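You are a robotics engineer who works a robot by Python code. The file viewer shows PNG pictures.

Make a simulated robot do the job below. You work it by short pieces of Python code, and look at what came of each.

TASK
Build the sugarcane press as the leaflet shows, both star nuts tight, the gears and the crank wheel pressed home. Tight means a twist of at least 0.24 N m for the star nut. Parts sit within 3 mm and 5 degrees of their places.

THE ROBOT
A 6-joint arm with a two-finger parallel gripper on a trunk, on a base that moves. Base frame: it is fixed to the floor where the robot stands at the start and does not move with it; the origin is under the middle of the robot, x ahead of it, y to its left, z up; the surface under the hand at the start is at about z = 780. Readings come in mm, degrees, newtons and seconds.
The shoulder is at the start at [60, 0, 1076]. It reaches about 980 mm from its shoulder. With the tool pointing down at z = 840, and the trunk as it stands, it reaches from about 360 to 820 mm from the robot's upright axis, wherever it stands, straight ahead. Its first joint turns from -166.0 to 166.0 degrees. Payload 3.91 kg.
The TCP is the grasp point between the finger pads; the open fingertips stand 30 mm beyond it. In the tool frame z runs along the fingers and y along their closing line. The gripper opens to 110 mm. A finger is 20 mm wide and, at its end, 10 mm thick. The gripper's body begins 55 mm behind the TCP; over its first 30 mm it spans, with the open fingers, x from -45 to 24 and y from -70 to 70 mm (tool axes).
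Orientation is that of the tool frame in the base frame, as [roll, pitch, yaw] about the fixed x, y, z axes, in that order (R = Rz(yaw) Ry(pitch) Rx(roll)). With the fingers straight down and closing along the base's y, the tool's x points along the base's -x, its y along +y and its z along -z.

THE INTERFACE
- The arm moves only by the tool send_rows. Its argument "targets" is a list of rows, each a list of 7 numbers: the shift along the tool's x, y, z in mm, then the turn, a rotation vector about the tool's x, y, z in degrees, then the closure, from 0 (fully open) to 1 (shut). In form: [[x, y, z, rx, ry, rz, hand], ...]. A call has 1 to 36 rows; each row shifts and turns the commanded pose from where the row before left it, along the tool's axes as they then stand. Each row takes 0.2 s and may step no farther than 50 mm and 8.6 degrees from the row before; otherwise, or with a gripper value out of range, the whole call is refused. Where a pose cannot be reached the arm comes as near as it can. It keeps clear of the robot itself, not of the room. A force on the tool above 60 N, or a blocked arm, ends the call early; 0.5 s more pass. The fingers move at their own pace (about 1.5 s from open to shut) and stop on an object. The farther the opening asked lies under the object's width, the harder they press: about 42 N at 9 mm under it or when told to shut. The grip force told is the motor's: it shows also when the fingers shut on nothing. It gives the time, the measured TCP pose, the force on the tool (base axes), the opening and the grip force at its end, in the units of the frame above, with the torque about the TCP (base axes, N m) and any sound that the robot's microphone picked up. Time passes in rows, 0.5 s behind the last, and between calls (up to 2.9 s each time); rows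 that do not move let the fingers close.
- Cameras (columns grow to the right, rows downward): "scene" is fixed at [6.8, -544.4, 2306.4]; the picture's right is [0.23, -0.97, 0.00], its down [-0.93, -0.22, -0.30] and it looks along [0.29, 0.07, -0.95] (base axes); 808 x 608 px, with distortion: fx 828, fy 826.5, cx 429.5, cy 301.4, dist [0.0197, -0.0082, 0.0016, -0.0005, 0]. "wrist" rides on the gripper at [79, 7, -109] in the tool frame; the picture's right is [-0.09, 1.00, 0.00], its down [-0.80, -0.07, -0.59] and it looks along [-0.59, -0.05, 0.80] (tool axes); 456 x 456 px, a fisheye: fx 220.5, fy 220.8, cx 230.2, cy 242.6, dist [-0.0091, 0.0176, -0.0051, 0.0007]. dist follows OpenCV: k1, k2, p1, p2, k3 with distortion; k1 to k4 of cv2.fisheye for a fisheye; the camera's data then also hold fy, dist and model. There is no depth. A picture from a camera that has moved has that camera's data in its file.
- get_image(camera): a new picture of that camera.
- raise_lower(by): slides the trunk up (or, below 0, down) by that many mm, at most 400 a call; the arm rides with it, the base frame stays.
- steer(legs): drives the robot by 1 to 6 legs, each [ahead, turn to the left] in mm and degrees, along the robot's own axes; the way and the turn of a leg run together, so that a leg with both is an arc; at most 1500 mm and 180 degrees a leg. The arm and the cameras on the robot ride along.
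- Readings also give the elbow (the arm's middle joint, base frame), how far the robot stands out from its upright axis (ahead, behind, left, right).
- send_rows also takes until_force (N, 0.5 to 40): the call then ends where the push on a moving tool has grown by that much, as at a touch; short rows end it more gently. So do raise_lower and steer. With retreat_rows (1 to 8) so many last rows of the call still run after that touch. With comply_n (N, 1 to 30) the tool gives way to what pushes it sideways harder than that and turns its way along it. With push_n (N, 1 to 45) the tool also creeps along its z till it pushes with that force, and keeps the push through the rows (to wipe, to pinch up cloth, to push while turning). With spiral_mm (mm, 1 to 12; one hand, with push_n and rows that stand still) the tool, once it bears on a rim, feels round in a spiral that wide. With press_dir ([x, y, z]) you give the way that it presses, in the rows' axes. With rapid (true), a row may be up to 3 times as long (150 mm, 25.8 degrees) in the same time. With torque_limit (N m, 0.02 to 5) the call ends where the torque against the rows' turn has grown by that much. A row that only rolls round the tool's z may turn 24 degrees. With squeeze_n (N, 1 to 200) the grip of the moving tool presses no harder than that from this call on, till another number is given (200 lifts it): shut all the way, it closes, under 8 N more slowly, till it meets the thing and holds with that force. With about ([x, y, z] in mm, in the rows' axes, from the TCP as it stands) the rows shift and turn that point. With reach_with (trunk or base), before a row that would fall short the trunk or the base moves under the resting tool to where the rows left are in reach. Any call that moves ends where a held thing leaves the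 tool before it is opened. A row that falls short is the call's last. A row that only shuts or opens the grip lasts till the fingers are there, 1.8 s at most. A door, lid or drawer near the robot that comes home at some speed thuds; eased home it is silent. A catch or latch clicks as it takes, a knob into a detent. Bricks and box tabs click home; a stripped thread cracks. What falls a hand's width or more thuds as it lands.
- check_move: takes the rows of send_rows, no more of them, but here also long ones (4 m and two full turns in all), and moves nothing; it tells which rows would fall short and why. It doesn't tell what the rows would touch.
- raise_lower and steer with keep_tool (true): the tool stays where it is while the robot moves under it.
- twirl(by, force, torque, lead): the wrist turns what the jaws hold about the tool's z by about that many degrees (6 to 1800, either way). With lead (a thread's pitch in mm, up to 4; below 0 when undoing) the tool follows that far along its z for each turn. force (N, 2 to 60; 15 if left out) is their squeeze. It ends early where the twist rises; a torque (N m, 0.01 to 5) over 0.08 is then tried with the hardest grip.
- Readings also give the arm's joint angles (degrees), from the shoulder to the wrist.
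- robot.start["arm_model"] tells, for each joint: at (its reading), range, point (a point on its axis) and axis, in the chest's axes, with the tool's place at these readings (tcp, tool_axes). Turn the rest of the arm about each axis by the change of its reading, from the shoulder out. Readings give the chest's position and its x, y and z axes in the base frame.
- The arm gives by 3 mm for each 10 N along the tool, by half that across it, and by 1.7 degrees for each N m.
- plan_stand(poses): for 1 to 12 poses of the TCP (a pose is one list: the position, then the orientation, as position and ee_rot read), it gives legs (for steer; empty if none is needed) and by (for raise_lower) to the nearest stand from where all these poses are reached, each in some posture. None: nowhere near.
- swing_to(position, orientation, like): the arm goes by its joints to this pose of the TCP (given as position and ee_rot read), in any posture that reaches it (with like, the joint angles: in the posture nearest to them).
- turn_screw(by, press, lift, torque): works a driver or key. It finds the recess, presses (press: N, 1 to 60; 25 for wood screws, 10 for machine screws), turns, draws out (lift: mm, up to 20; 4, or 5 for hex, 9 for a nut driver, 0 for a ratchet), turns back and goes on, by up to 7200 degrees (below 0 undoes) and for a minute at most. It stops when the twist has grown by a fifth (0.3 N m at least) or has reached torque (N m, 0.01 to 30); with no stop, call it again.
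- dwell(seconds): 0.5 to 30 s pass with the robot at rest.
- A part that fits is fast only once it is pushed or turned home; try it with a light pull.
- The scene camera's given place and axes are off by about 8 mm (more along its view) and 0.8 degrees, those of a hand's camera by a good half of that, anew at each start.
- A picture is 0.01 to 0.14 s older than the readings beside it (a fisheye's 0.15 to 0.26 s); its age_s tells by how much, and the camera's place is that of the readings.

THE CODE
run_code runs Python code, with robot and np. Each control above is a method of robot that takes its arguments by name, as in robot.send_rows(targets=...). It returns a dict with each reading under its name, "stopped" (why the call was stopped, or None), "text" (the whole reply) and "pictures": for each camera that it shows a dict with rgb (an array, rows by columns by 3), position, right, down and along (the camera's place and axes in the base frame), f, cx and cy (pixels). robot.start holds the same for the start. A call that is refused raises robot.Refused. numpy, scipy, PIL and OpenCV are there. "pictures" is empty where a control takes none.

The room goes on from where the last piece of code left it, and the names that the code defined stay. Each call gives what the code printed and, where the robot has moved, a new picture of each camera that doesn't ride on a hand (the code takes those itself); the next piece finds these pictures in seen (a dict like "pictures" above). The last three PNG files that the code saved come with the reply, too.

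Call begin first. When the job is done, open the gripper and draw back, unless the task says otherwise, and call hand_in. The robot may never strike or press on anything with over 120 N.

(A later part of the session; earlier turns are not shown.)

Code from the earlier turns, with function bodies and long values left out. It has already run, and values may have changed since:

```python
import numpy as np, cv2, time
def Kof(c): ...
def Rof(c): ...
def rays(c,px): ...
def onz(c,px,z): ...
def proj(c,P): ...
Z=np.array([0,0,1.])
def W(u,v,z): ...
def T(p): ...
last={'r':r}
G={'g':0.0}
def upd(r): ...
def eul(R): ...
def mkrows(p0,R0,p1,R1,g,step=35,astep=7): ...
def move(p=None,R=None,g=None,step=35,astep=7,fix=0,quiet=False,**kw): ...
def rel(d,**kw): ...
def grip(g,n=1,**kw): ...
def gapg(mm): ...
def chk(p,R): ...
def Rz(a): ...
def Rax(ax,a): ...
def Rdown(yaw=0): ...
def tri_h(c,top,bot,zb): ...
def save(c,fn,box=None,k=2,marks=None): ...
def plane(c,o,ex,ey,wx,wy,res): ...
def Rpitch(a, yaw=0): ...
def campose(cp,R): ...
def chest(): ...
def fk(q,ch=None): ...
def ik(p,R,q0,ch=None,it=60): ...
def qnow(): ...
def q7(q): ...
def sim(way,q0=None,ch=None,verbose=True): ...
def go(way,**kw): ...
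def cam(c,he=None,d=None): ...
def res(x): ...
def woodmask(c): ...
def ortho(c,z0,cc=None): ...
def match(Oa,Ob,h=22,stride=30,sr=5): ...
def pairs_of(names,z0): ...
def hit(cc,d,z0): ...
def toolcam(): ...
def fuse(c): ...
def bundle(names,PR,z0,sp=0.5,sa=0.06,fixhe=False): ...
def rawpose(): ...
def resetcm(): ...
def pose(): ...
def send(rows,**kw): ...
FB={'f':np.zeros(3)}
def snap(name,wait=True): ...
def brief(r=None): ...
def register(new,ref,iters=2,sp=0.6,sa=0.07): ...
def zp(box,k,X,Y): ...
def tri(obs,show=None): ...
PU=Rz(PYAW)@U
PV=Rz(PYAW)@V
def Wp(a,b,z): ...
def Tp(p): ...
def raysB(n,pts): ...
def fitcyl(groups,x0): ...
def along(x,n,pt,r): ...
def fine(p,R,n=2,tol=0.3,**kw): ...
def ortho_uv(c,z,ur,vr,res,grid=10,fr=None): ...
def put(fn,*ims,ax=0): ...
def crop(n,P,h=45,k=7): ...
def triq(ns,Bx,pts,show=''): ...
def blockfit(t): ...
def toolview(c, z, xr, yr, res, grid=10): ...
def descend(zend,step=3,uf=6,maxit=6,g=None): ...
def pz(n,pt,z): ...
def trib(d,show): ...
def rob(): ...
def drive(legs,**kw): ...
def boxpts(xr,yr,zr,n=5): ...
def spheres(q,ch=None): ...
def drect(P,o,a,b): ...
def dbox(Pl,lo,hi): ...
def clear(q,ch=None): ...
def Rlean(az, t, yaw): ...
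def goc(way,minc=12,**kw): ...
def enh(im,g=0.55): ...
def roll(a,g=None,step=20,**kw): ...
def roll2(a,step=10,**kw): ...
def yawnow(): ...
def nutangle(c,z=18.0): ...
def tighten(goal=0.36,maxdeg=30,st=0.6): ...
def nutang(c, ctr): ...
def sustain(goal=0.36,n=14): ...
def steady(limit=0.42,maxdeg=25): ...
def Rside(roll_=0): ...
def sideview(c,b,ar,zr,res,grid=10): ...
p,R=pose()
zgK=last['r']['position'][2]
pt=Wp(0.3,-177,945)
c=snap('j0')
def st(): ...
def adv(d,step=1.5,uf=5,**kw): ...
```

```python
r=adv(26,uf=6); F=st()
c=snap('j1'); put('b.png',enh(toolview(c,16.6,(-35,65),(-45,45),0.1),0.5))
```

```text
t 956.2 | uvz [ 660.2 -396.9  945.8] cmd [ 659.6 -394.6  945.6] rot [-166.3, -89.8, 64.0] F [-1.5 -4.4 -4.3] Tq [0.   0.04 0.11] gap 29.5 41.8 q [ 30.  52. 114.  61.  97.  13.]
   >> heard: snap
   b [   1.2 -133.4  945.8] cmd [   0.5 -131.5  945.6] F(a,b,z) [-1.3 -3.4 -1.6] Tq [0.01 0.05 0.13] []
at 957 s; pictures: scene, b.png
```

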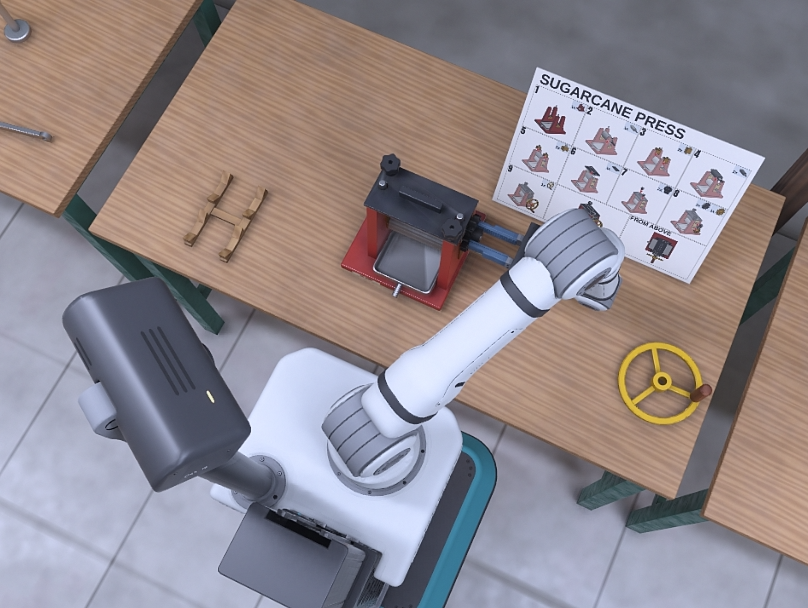

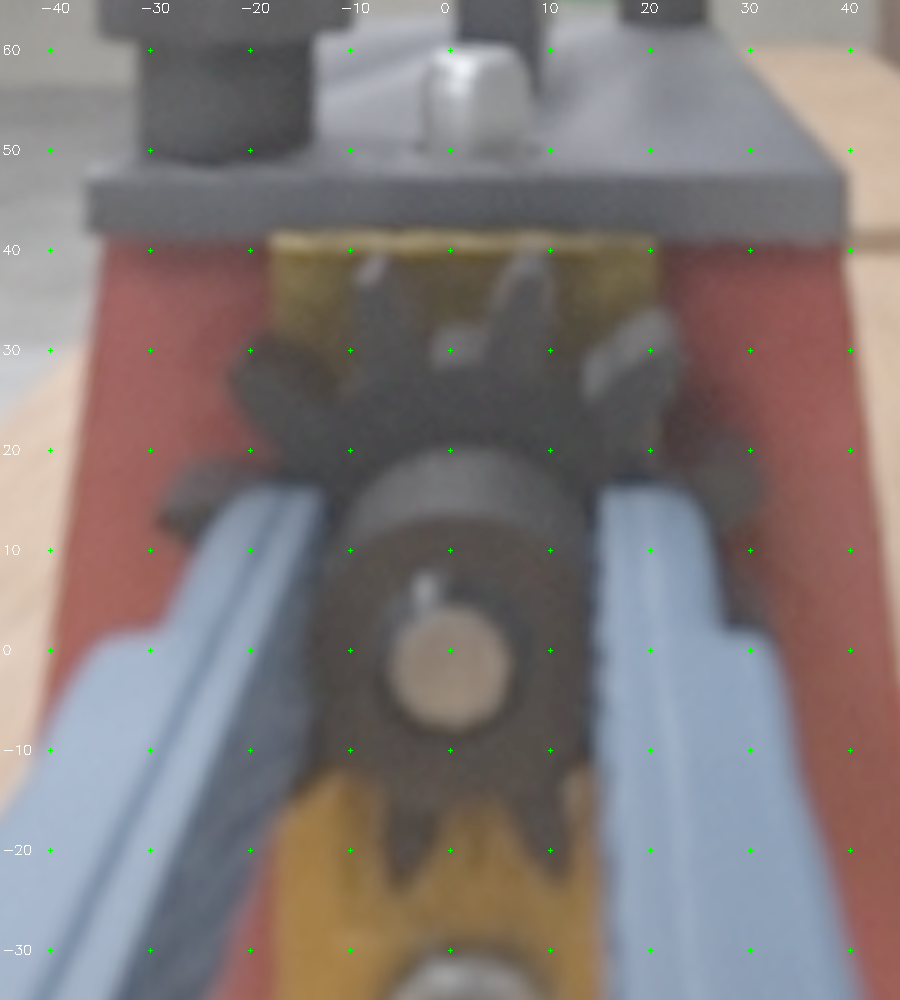

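```python
r=adv(7,step=1,uf=18); F=st()
r=send([[0,0,0,0,0,0,1.0]]*5,push_n=20); brief(r); F=st()
r=send([[0,0,-1,0,0,0,1.0]]*5); F=st()
for i in range(6):
    send([[0,0,-1,0,0,0,1.0]]); F=st()
    if F[1]>5: break
```

```text
t 958.9 | uvz [ 658.8 -394.5  945.6] cmd [ 659.7 -387.6  945.6] rot [174.8, -89.9, 82.9] F [ -0.5 -17.8   0.8] Tq [-0.06  0.09  0.04] gap 29.5 42.5 q [ 30.  52. 114.  62.  97.  12.]
   b [  -0.3 -131.4  945.6] cmd [   0.5 -124.5  945.6] F(a,b,z) [ -0.6 -17.6   1.8] Tq [-0.04  0.08  0.11] []
t 960.6 | uvz [ 658.7 -394.5  945.6] cmd [ 658.7 -394.5  945.6] rot [164.9, -90.0, 92.6] F [ -1.2 -18.9  -0.6] Tq [-0.07  0.05  0.15] gap 29.5 41.5 q [ 30.  52. 114.  62.  97.  12.]
   b [  -0.4 -131.4  945.6] cmd [  -0.4 -131.4  945.6] F(a,b,z) [ -2.  -20.6   1. ] Tq [-0.05  0.05  0.12] []
   !! off the command by [-0.04  8.05 -0.08]
   b [  -0.4 -131.4  945.6] cmd [  -0.4 -134.5  945.6] F(a,b,z) [ 1.3 -9.3  1.9] Tq [-0.06  0.03  0.07] []
   !! off the command by [ 0.22  6.33 -0.28]
   b [  -0.4 -131.4  945.6] cmd [  -0.4 -133.9  945.5] F(a,b,z) [ 0.2 -7.6  2.3] Tq [-0.02  0.04  0.04] []
   !! off the command by [-0.03  4.7  -0.09]
   b [  -0.5 -131.4  945.6] cmd [  -0.4 -133.5  945.5] F(a,b,z) [ 1.5 -4.2  1.9] Tq [-0.02  0.02  0.06] []
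   b [  -0.5 -131.4  945.6] cmd [  -0.4 -133.7  945.5] F(a,b,z) [ 1.  -2.4  2.5] Tq [-0.05 -0.03  0.02] []
   b [  -0.4 -131.4  945.7] cmd [  -0.4 -133.9  945.6] F(a,b,z) [-0.6 -0.6 -1.9] Tq [-0.05 -0.03 -0.02] []
   b [  -0.5 -131.4  945.6] cmd [  -0.5 -134.6  945.5] F(a,b,z) [1.2 3.  2. ] Tq [-0.05  0.02 -0.03] []
   b [  -0.3 -131.9  945.7] cmd [  -0.4 -135.2  945.6] F(a,b,z) [-0.6  3.5 -1.7] Tq [-0.03  0.    0.  ] []
at 968 s; pictures: scene
```

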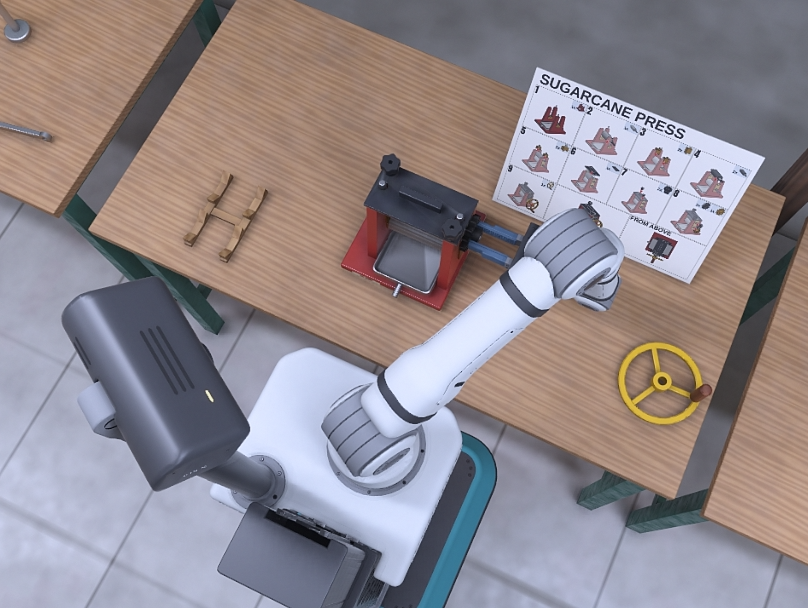

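```python
c0=snap('j2')
for i in range(5):
    send([[0,0,-0.7,0,0,0,1.0]]); F=st()
    if Tp(last['r']['position'])[1]<-133.7 or F[1]>8: break
c1=snap('j3')
put('b.png',*[enh(toolview(c,16.6,(-35,65),(-35,35),0.1),0.5) for c in (c0,c1)],ax=1)
```

```text
b [  -0.1 -132.7  944.9] cmd [  -0.4 -135.6  945.5] F(a,b,z) [-0.6  3.6 -1.6] Tq [-0.04  0.04  0.03] []
   b [  -0.2 -132.7  944.8] cmd [  -0.4 -136.1  945.4] F(a,b,z) [-0.2  5.1  2. ] Tq [-0.04  0.01 -0.01] []
   b [   0.4 -134.6  945.1] cmd [  -0.3 -136.8  945.4] F(a,b,z) [0.2 5.7 5.8] Tq [-0.03  0.03 -0.06] []
at 972 s; pictures: scene, b.png
```

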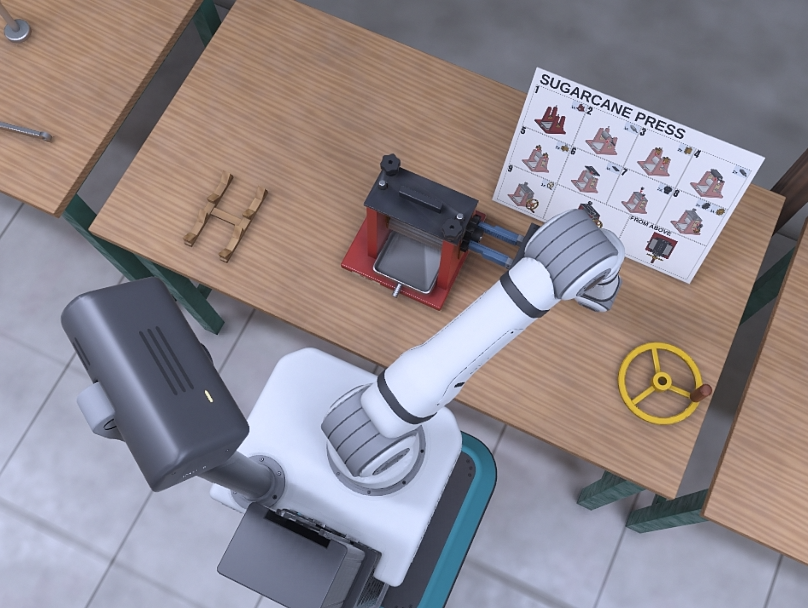

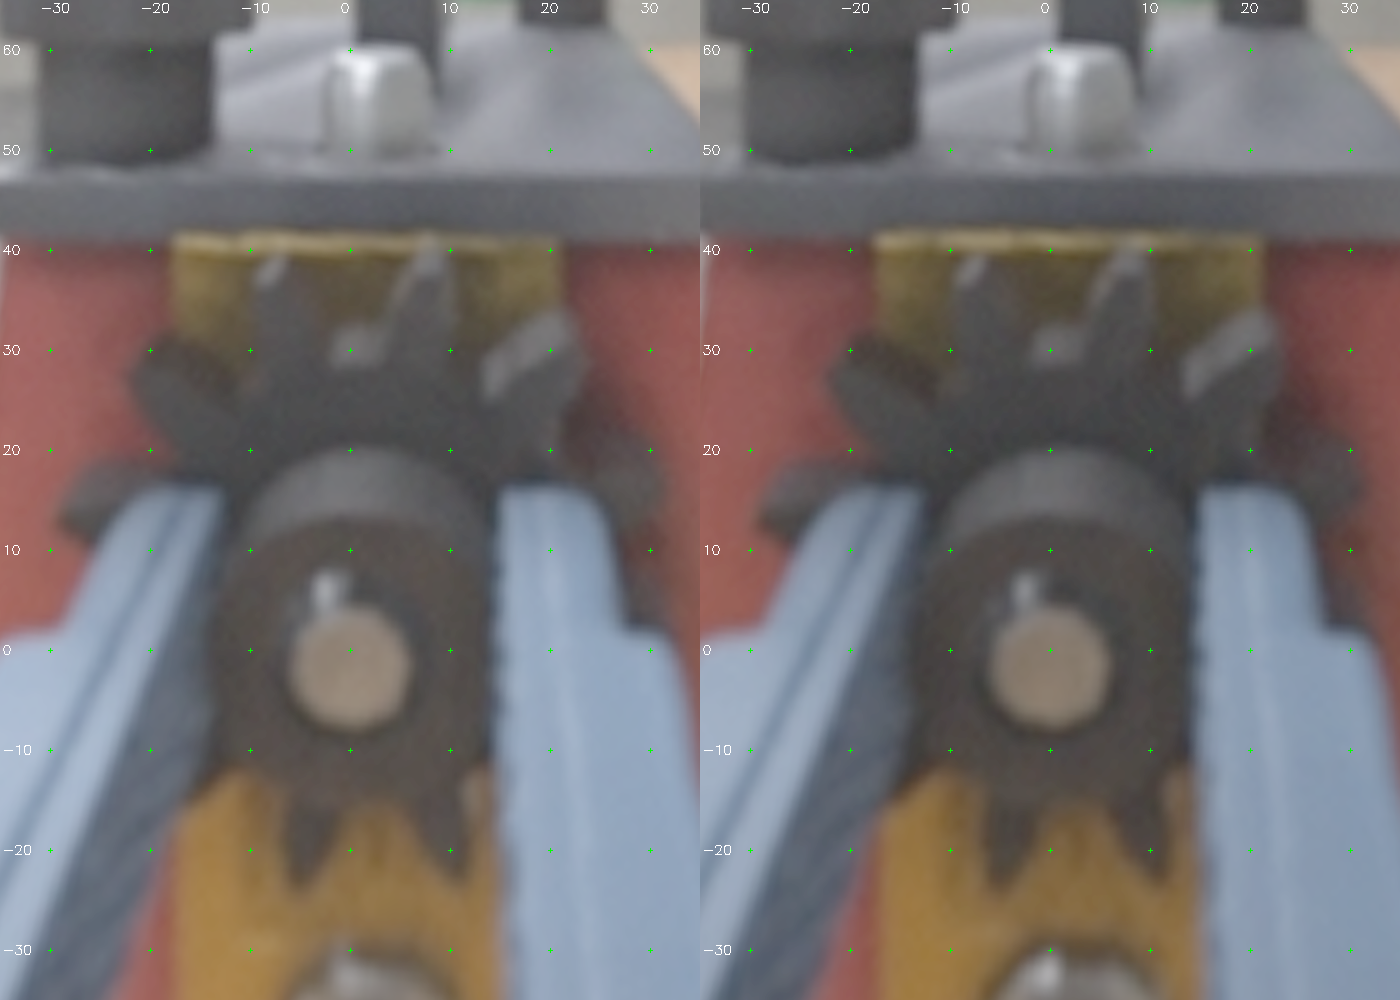

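```python
send([[-0.3,0,1.5,0,0,0,1.0]]); st()
grip(gapg(50)); FB['f']=np.zeros(3); resetcm()
p,R=pose(); move(p-PV*55,Rside(),step=8,until_force=5)
goc([(Wp(0,-200,870),Rside())]); c=snap('j4')
put('a.png',enh(sideview(c,-104,(-45,45),(850,995),0.14),0.6))
goc([(Wp(0,-225,960),Rside()),(W(690,-540,990),Rdown(-90)),(W(742,-548,875),Rdown(-90))],quiet=True)
c=snap('y0'); put('b.png',ortho_uv(c,806,(700,790),(-595,-505),0.12))
```

```text
b [   0.5 -134.7  945.1] cmd [  -0.3 -135.4  945. ] F(a,b,z) [0.6 3.1 1.9] Tq [-0.04  0.   -0.04] []
t 973.6 | uvz [ 658.7 -397.7  945.5] cmd [ 658.7 -398.5  945. ] rot [163.7, -89.9, 93.7] F [ 0.3  0.8 -0.1] Tq [ 0.04  0.02 -0.02] gap 50.5 0.1 q [ 30.  52. 114.  61.  97.  12.]
t 976.2 | uvz [ 658.7 -454.2  945. ] cmd [ 658.3 -453.4  945.2] rot [171.4, -89.9, 86.6] F [-0.4 -0.1 -0.1] Tq [ 0.02 -0.01 -0.01] gap 50.5 0.1 q [ 36.  53. 108.  56. 101.  15.]
clearance {'leaf': 80, 'stove': 305, 'press': 70, 'table': 32}
t 977.3 | uvz [ 657.  -462.1  869.8] cmd [ 657.6 -462.7  869.9] rot [-5.9, -89.7, -96.6] F [ 0.1  0.5 -0.9] Tq [0.   0.   0.02] gap 50.5 0.0 q [ 37.  64. 102.  55.  98.  11.]
clearance {'leaf': 49, 'stove': 277, 'press': 82, 'table': 47}
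at 984 s; pictures: scene, a.png, b.png
```

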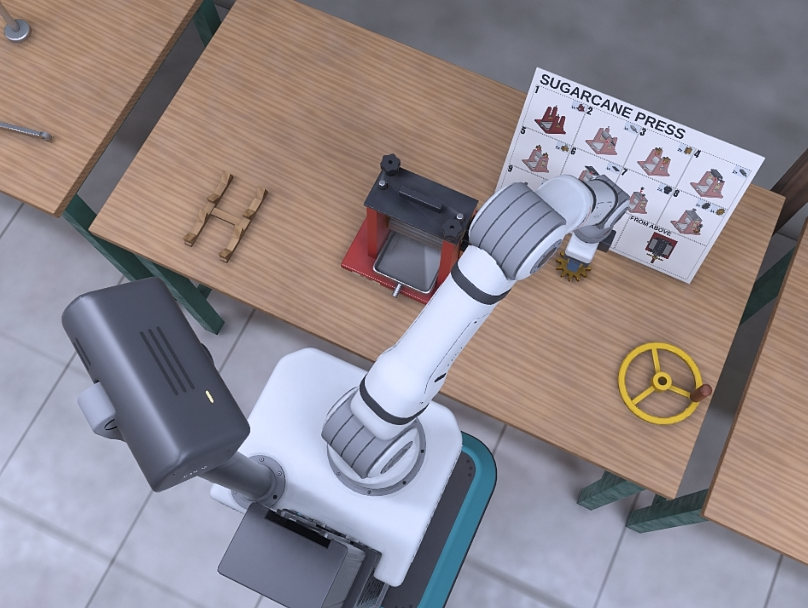

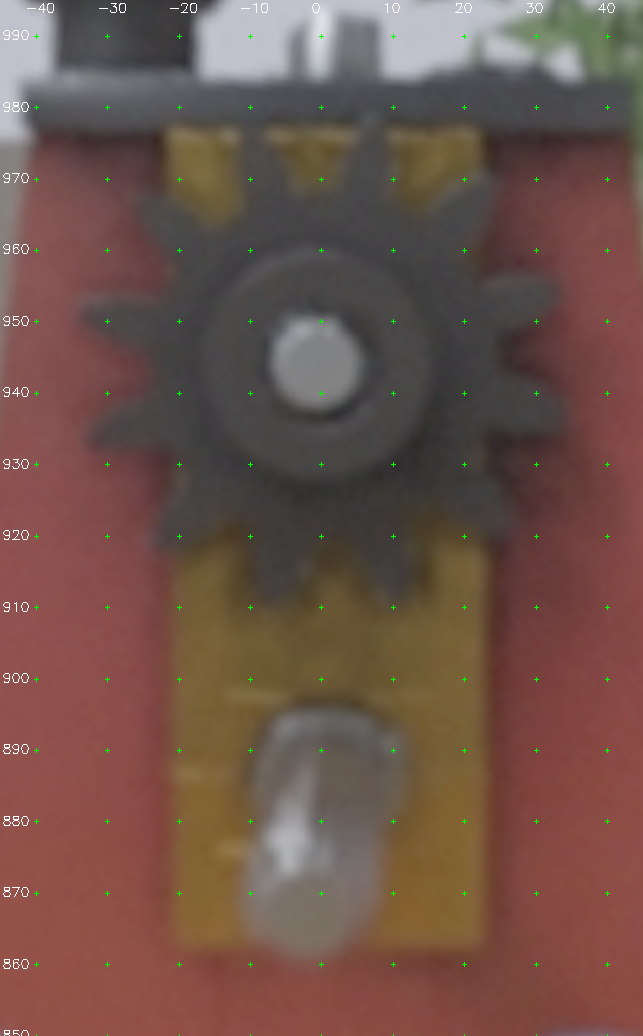

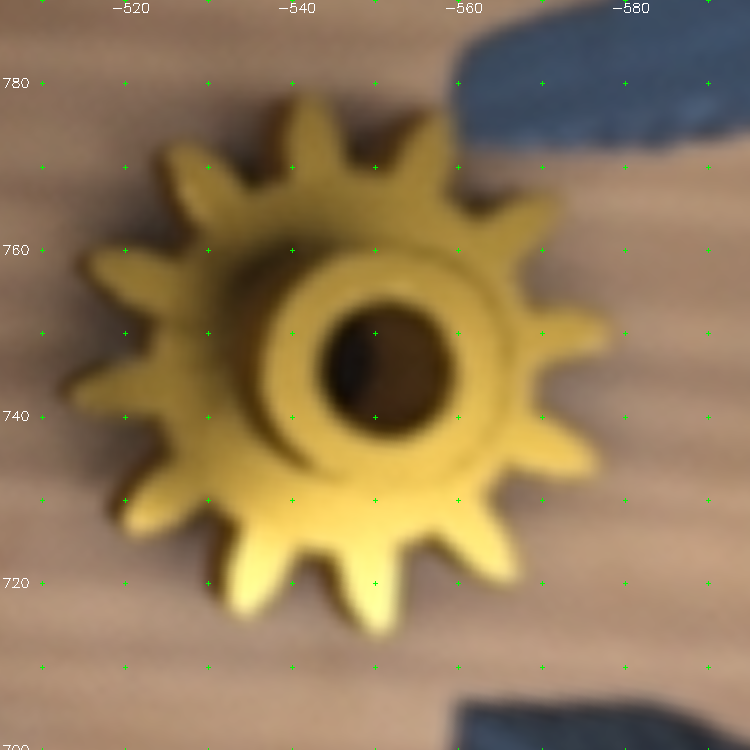

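```python
Ry_=Rdown(-80.1); pt=W(745.7,-551.5,824)
goc([(pt+Z*30,Ry_)],g=gapg(44)); r=move(pt,Ry_,step=6,until_force=4); fine(pt,Ry_)
c=snap('y1'); put('b.png',toolview(c,824-806,(-35,55),(-45,45),0.1))
```

```text
clearance {'leaf': 34, 'stove': 406, 'press': 87, 'table': 44}
t 984.6 | uvz [ 746.4 -551.5  853.7] cmd [ 746.  -551.5  853.9] rot [-179.9, -0.1, 88.9] F [ 0.2 -0.4 -0.4] Tq [ 0.03 -0.03  0.01] gap 44.4 0.1 q [ 20.  42. 106.   0.  33.  59.]
t 986.2 | uvz [ 746.5 -549.4  823.9] cmd [ 745.9 -550.9  824. ] rot [-179.8, -0.1, 88.1] F [-0.3 -0.1  0. ] Tq [-0.01 -0.    0.03] gap 44.4 0.1 q [ 20.  45. 105.   0.  30.  60.]
t 987.3 | uvz [ 745.3 -550.9  824.7] cmd [ 745.6 -551.4  824.1] rot [-180.0, 0.0, 88.0] F [ 0.2  0.1 -0.3] Tq [ 0.   -0.01  0.  ] gap 44.4 0.1 q [ 20.  45. 105.   0.  30.  60.]
at 988 s; pictures: scene, b.png
```

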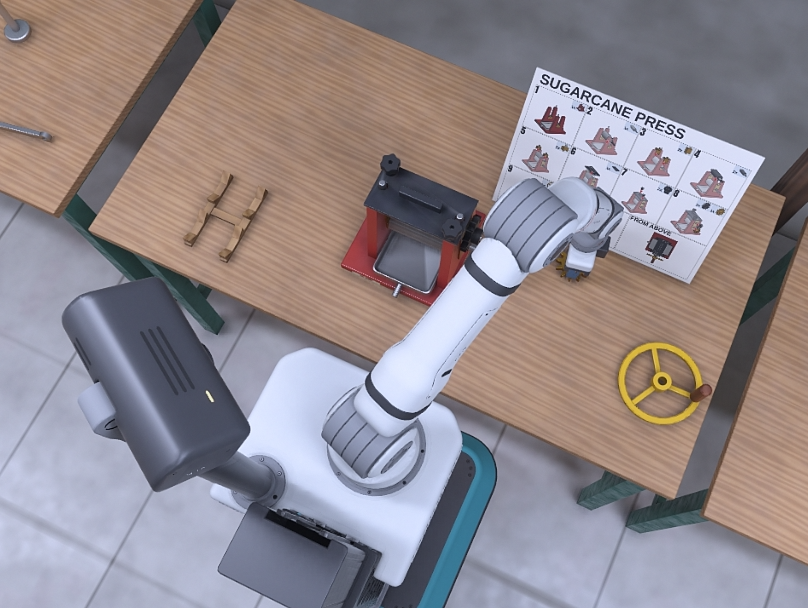

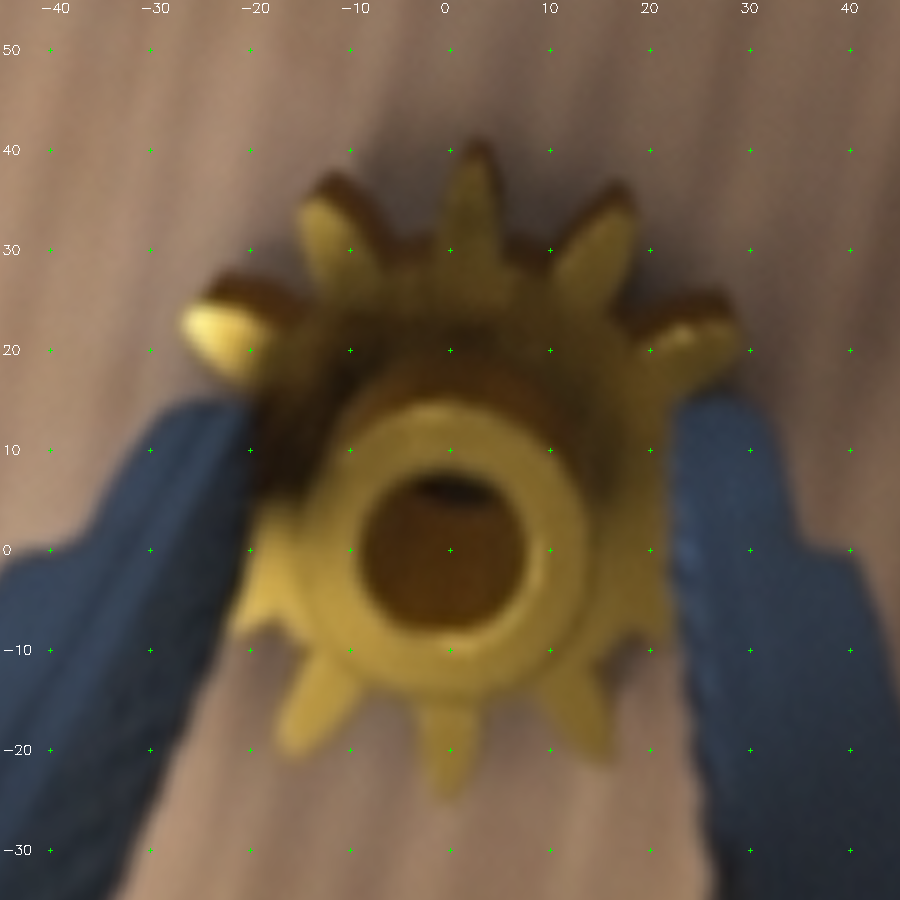

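```python
send([[0,-0.6,0,0,0,0,gapg(38)]]*1+[[0,0,0,0,0,0,gapg(38)]]); G['g']=gapg(38)
p,R=pose(); r=move(p-Z*8,R,step=0.7,until_force=2)
send([[0,0,-0.5,0,0,0,G['g']]])
grip(1.0); zgY=last['r']['position'][2]
rel((0,0,30),step=6); c=snap('y2'); brief()
FB['f']=np.array([0,0,last['r']['mean force'][2]])
goc([(W(690,-540,990),Rdown(-90)),(Wp(0,-230,960),Rside()),(Wp(0.3,-215,883),Rside())],step=30,quiet=True)
pt=Wp(0.3,-197,883); move(pt,Rside(),step=4,until_force=3); fine(pt,Rside())
c=snap('j5'); brief()
put('a.png',enh(toolview(c,197-91,(20,125),(-55,55),0.12),0.7))
put('b.png',enh(toolview(c,16.6,(-35,65),(-45,45),0.1),0.6))
```

```text
t 990.4 | uvz [ 743.9 -550.6  822. ] cmd [ 744.9 -551.4  822. ] rot [-179.9, -0.1, 88.6] F [-0.4 -0.1 -0.2] Tq [ 0.02 -0.06 -0.01] gap 38.0 0.1 q [ 20.  45. 106.   0.  29.  59.]
   >> stopped in row 5: the force on the tool changed by as much as was asked; the commanded pose now lies on the row's line, as far along as the tool got
t 991.7 | uvz [ 744.5 -550.   823.2] cmd [ 744.8 -551.2  822.9] rot [-179.9, -0.1, 88.6] F [0.6 0.  0. ] Tq [-0.07 -0.06  0.05] gap 29.3 41.7 q [ 20.  45. 106.   0.  29.  59.]
t 993.1 | uvz [ 744.8 -551.1  853.1] cmd [ 744.8 -551.2  852.9] rot [-179.8, -0.1, 88.6] F [ 0.1 -0.5 -2.1] Tq [ 0.   -0.02 -0.01] gap 29.3 42.3 q [ 20.  42. 106.   0.  32.  59.]
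t 993.6 | uvz [ 745.  -551.1  852.7] cmd [ 744.8 -551.2  852.9] rot [-179.8, -0.1, 88.6] F [ 0.2 -0.2 -2.1] Tq [ 0.03 -0.    0.  ] gap 29.3 41.5 q [ 20.  42. 106.   0.  32.  59.]
clearance {'leaf': 47, 'stove': 273, 'press': 83, 'table': 45}
t 1000.6 | uvz [ 658.2 -458.9  881.7] cmd [ 658.3 -459.7  882.6] rot [-43.3, -89.8, -58.7] F [-0.9  1.  -0.6] Tq [-0.09  0.01  0.02] gap 29.3 42.1 q [ 36.  62. 103.  55.  99.  12.]
t 1001.8 | uvz [ 656.9 -460.8  882.5] cmd [ 658.  -460.2  882.9] rot [-71.4, -89.8, -31.0] F [ 0.7 -0.1 -2.1] Tq [-0.07 -0.01 -0.03] gap 29.3 41.3 q [ 36.  62. 104.  55.  98.  12.]
t 1002.3 | uvz [ 657.  -460.8  882.5] cmd [ 658.  -460.2  882.9] rot [-74.2, -89.8, -28.4] F [ 0.3 -0.3 -2.2] Tq [-0.07  0.02  0.03] gap 29.3 42.1 q [ 36.  62. 104.  55.  98.  12.]
at 1002 s; pictures: scene, a.png, b.png
```

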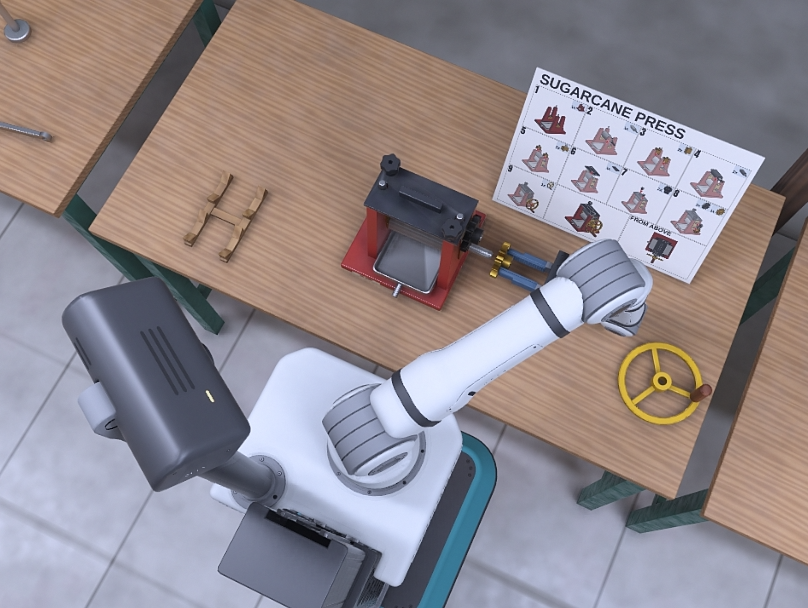

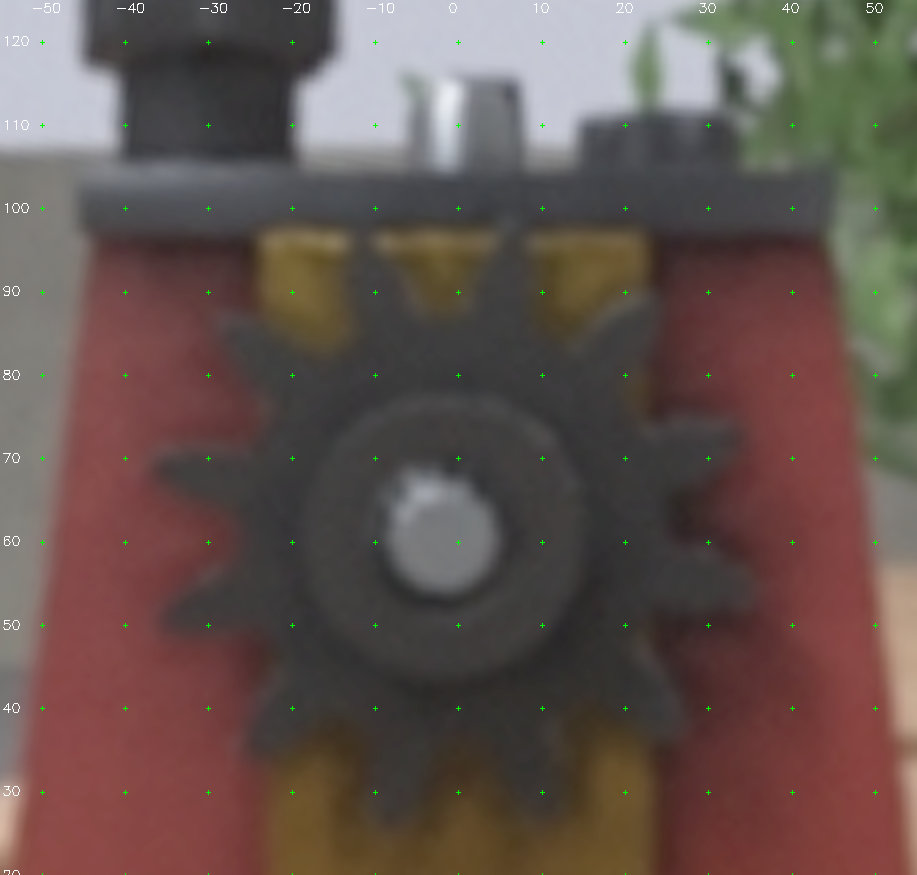

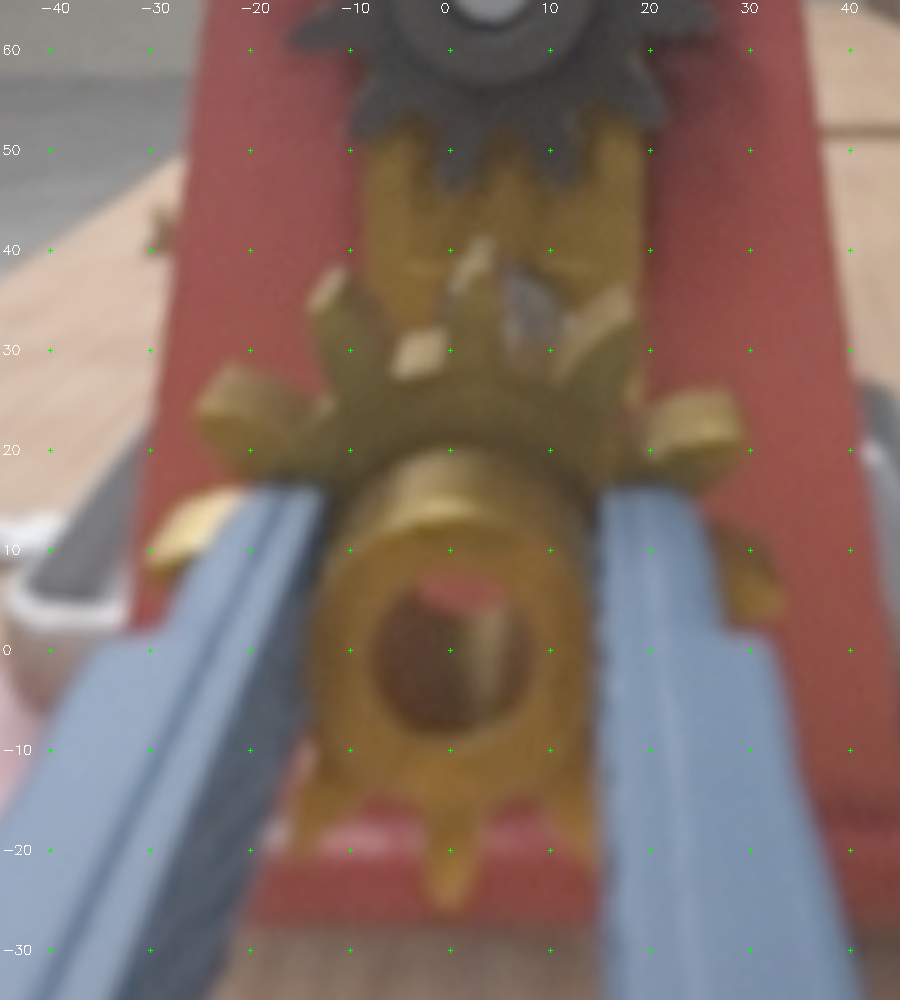

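```python
print(pose())
st()
c=snap('k1'); save(c,'k1.png',None,2) if True else None
```

```text
(array([ 553.05, -582.17,  882.9 ]), array([[ 0.  ,  0.98,  0.21],
       [-0.  , -0.21,  0.98],
       [ 1.  , -0.  ,  0.  ]]))
   b [  -1.1 -197.7  882.5] cmd [   0.  -197.1  882.9] F(a,b,z) [ 0.   0.2 -0.4] Tq [-0.07 -0.   -0.01] []
at 1003 s; pictures: scene, k1.png
```

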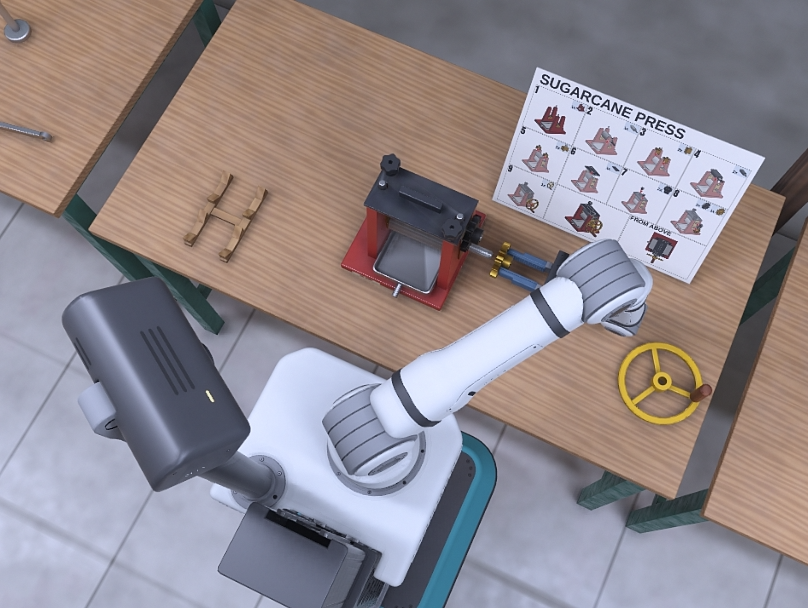

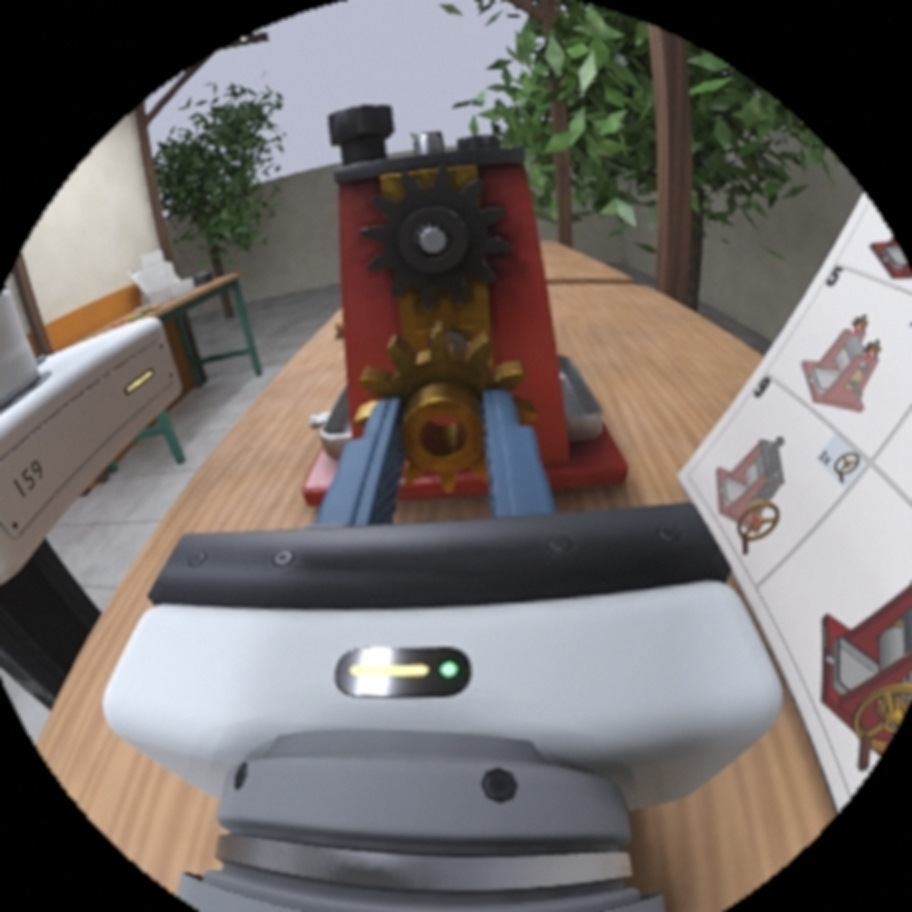

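```python
send([[0.4,-0.2,0,0,0,0,G['g']]]); 
r=adv(8,step=2,uf=4); st()
r=adv(10,step=1.0,uf=4); st()
c=snap('k2'); save(c,'k2.png',None,2)
```

```text
t 1004.8 | uvz [ 658.9 -451.3  883.8] cmd [ 658.  -452.2  883.3] rot [-75.5, -89.8, -27.0] F [ 0.5 -0.1 -2. ] Tq [-0.07  0.03  0.02] gap 29.3 42.0 q [ 36.  62. 105.  56.  98.  12.]
   b [   0.8 -188.6  883.8] cmd [  -0.2 -189.1  883.3] F(a,b,z) [ 0.1 -0.1 -0.4] Tq [-0.07 -0.05  0.01] []
t 1007.8 | uvz [ 659.1 -443.6  883.7] cmd [ 658.2 -444.1  883.3] rot [-32.3, -89.7, -70.2] F [0.7 1.6 0.7] Tq [ 0.08  0.01 -0.04] gap 29.3 41.9 q [ 35.  61. 105.  56.  98.  11.]
   >> stopped in row 10: the force on the tool changed by as much as was asked; the commanded pose now lies on the row's line, as far along as the tool got
   b [   0.8 -180.5  883.6] cmd [  -0.1 -181.   883.3] F(a,b,z) [0.5 1.1 3.4] Tq [ 0.03  0.01 -0.02] []
at 1009 s; pictures: scene, k2.png
```

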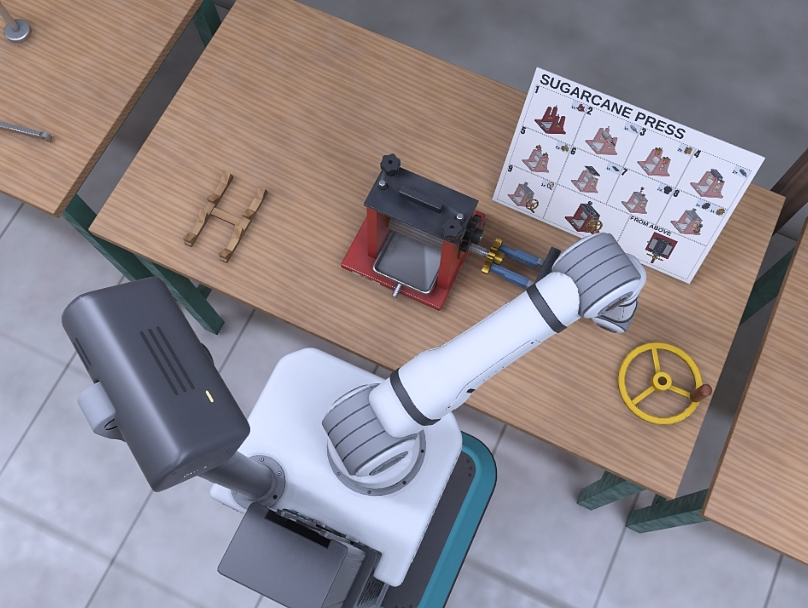

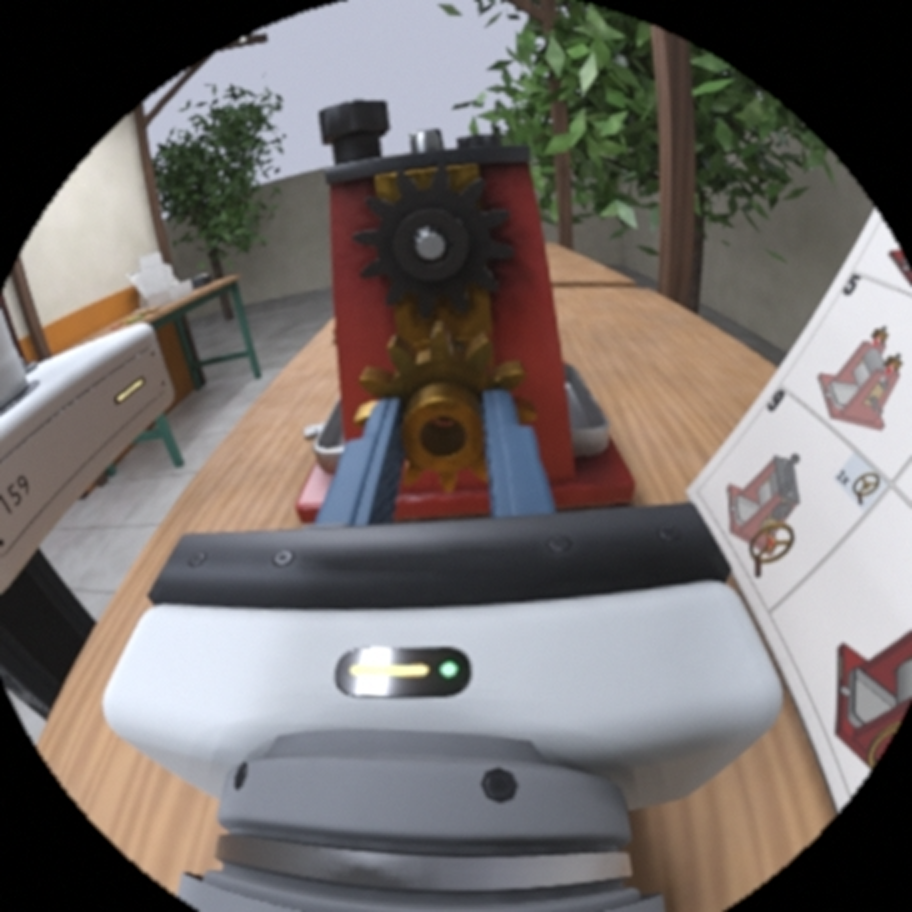

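```python
def relax(F,k=0.13):
    p,R=pose(); d=R.T@(F[0]*PU+F[2]*Z)*k
    send([[d[0],d[1],0,0,0,0,G['g']]])
F=st(); relax(F); F=st()
r=adv(12,step=1.5,uf=4); F=st()
```

```text
b [   0.8 -180.6  883.6] cmd [  -0.1 -181.   883.3] F(a,b,z) [0.6 1.  3.6] Tq [ 0.09 -0.   -0.03] []
   b [   1.  -180.7  884. ] cmd [   0.1 -180.8  883.7] F(a,b,z) [-0.1 -0.1 -0.3] Tq [-0.07  0.02 -0.06] []
t 1012.5 | uvz [ 657.4 -433.9  883.9] cmd [ 658.4 -434.3  883.7] rot [-37.6, -89.7, -64.9] F [1.8 1.  0.5] Tq [0.03 0.02 0.01] gap 29.3 41.5 q [ 34.  61. 106.  57.  97.  11.]
   >> stopped in row 8: the force on the tool changed by as much as was asked; the commanded pose now lies on the row's line, as far along as the tool got
   b [  -1.  -170.9  883.9] cmd [  -0.  -171.2  883.7] F(a,b,z) [1.4 0.6 3.5] Tq [-0.   -0.04 -0.03] []
at 1013 s; pictures: scene
```

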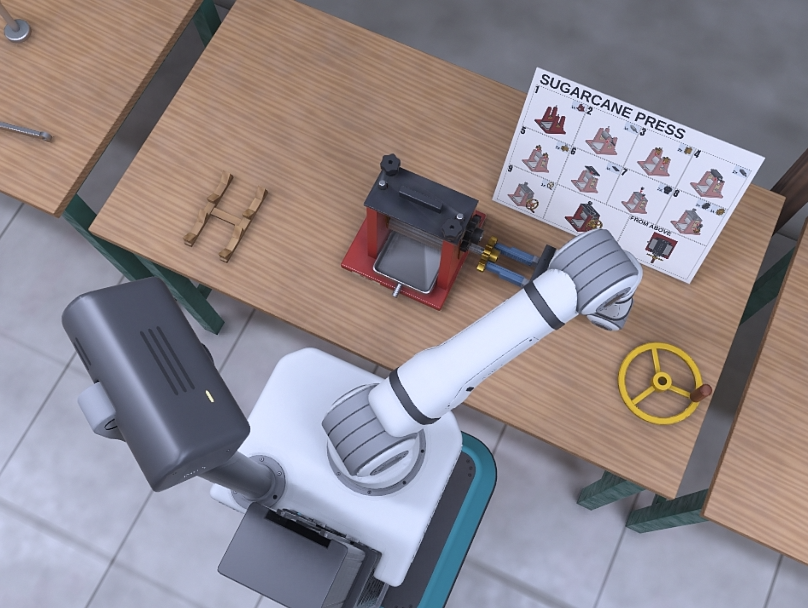

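```python
relax(F); F=st()
for k in range(4):
    b=Tp(pose()[0])[1]
    if b>-151.5: break
    r=adv(-150.5-b,step=1.5,uf=4); F=st()
    if abs(F[0])+abs(F[2])>1.5: relax(F)
c=snap('k3'); put('k3.png',enh(toolview(c,30,(-10,105),(-50,50),0.15),0.6)); save(c,'k3b.png',None,2)
```

```text
b [  -1.  -171.   883.9] cmd [   0.  -171.1  884.1] F(a,b,z) [0.8 0.8 3.4] Tq [ 0.03  0.01 -0.01] []
t 1015.0 | uvz [ 659.8 -432.   884.1] cmd [ 658.6 -432.8  884. ] rot [-41.7, -89.7, -60.7] F [-0.5  2.6  1.9] Tq [ 0.04  0.03 -0.01] gap 29.3 41.9 q [ 34.  61. 107.  58.  97.  10.]
   >> stopped in row 4: the force on the tool changed by as much as was asked; the commanded pose now lies on the row's line, as far along as the tool got
   b [   1.4 -169.   884.1] cmd [   0.2 -169.7  884. ] F(a,b,z) [-0.3  1.3  3.2] Tq [ 0.01 -0.03  0.  ] []
t 1019.2 | uvz [ 659.9 -412.8  884.2] cmd [ 659.  -413.3  884.3] rot [-73.2, -89.8, -29.1] F [-0.5  0.1 -2.3] Tq [-0.08 -0.02  0.03] gap 29.3 42.1 q [ 32.  60. 109.  59.  96.  10.]
   b [   1.1 -149.9  884.2] cmd [   0.3 -150.2  884.3] F(a,b,z) [ 0.2 -0.2 -0. ] Tq [-0.1  -0.01  0.  ] []
at 1020 s; pictures: scene, k3.png, k3b.png
```

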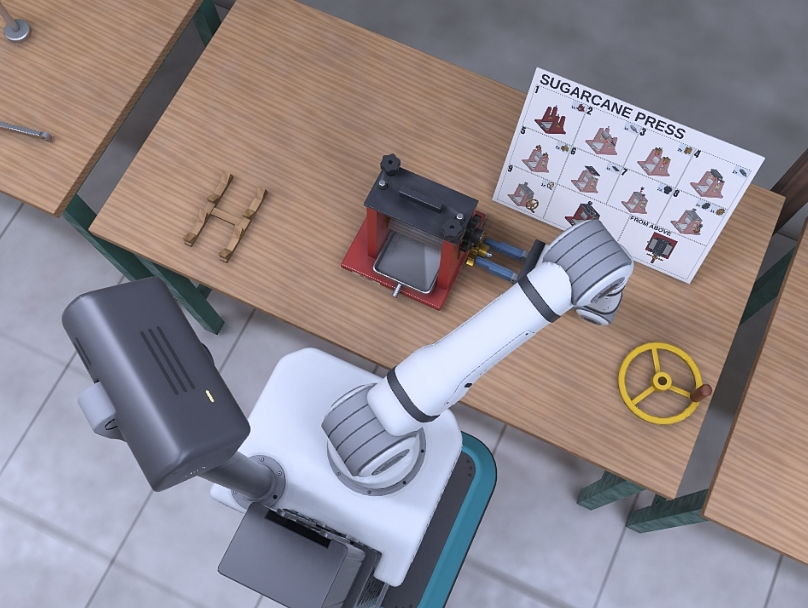

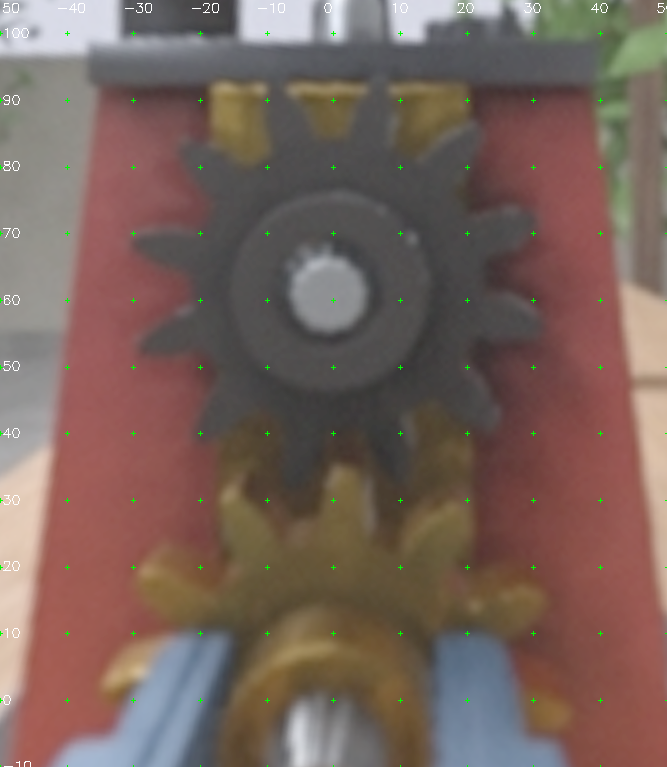

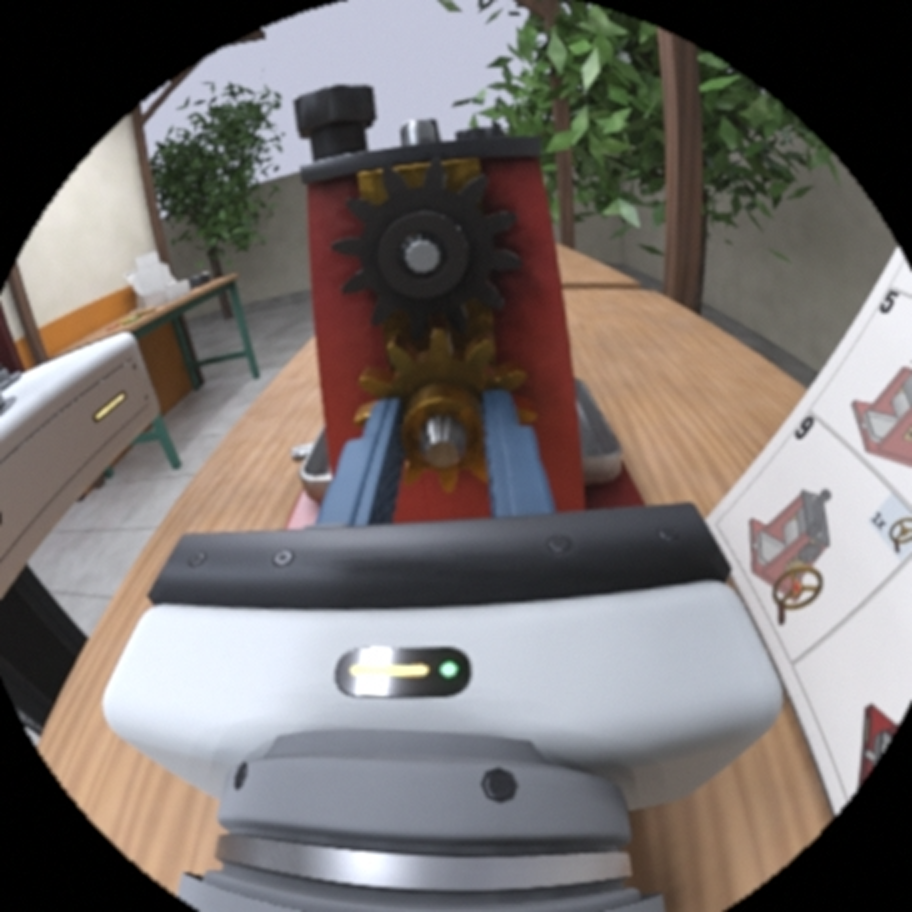

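```python
for k in range(4):
    b=Tp(pose()[0])[1]
    if b>-138.5: break
    r=adv(-137.5-b,step=1.5,uf=4); F=st()
    if F[1]<-3: break
    if abs(F[0])+abs(F[2])>1.5: relax(F)
if F[1]>-3:
    r=adv(4,step=0.7,uf=6); print(r['text']); F=st()
c=snap('k4'); put('k4.png',enh(toolview(c,30,(-10,105),(-50,50),0.15),0.6))
```

```text
t 1022.5 | uvz [ 660.6 -400.3  884.2] cmd [ 659.4 -400.5  884.3] rot [-85.0, -89.7, -17.5] F [ 0.5  0.  -3.9] Tq [-0.14  0.02  0.  ] gap 29.3 42.2 q [ 30.  60. 110.  61.  95.   9.]
   b [   1.5 -137.3  884.3] cmd [   0.4 -137.4  884.3] F(a,b,z) [-0.2 -0.  -1.4] Tq [-0.11 -0.   -0.01] []
t 1024.6 | uvz [ 660.6 -398.   883.8] cmd [ 659.6 -396.4  884.1] rot [-53.3, -89.9, -49.2] F [-0.5 -6.   0.1] Tq [-0.12 -0.    0.03] gap 29.3 42.0 q [ 30.  60. 110.  61.  95.   9.]
   >> heard: snap
clock: 1024.6
position: [568.0, -521.7, 883.8]
ee_rot: [-53.3, -89.9, -49.2]
ft_force: [-1.7, -5.8, 0.1]
wrist_torque: [-0.12, 0.02, 0.03]
finger_gap: 29.3
gripper_force: 42.0
joint angles: [30.2, 60.2, 0.0, 109.8, 60.6, 95.0, 8.8]
elbow: [450.1, -654.7, 1240.7]
joints allow a turn about the tool's z of: [160.0, -180.0]
trunk travel left (down, up): [-501.0, 109.0]
robot x, y, heading: [116.4, -397.7, -12.2]
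stands out: [521.0, 260.0, 263.0, 278.0]
chest position: [118.5, -397.1, 1075.3]
chest axes: [[0.9783, -0.2072, -0.0002], [0.2072, 0.9783, 0.0004], [0.0001, -0.0005, 1.0]]
heard: snap
   b [   1.6 -134.9  883.8] cmd [   0.6 -133.3  884.1] F(a,b,z) [-0.7 -5.5  2.6] Tq [-0.07 -0.02  0.09] []
at 1026 s; pictures: scene, k4.png
```

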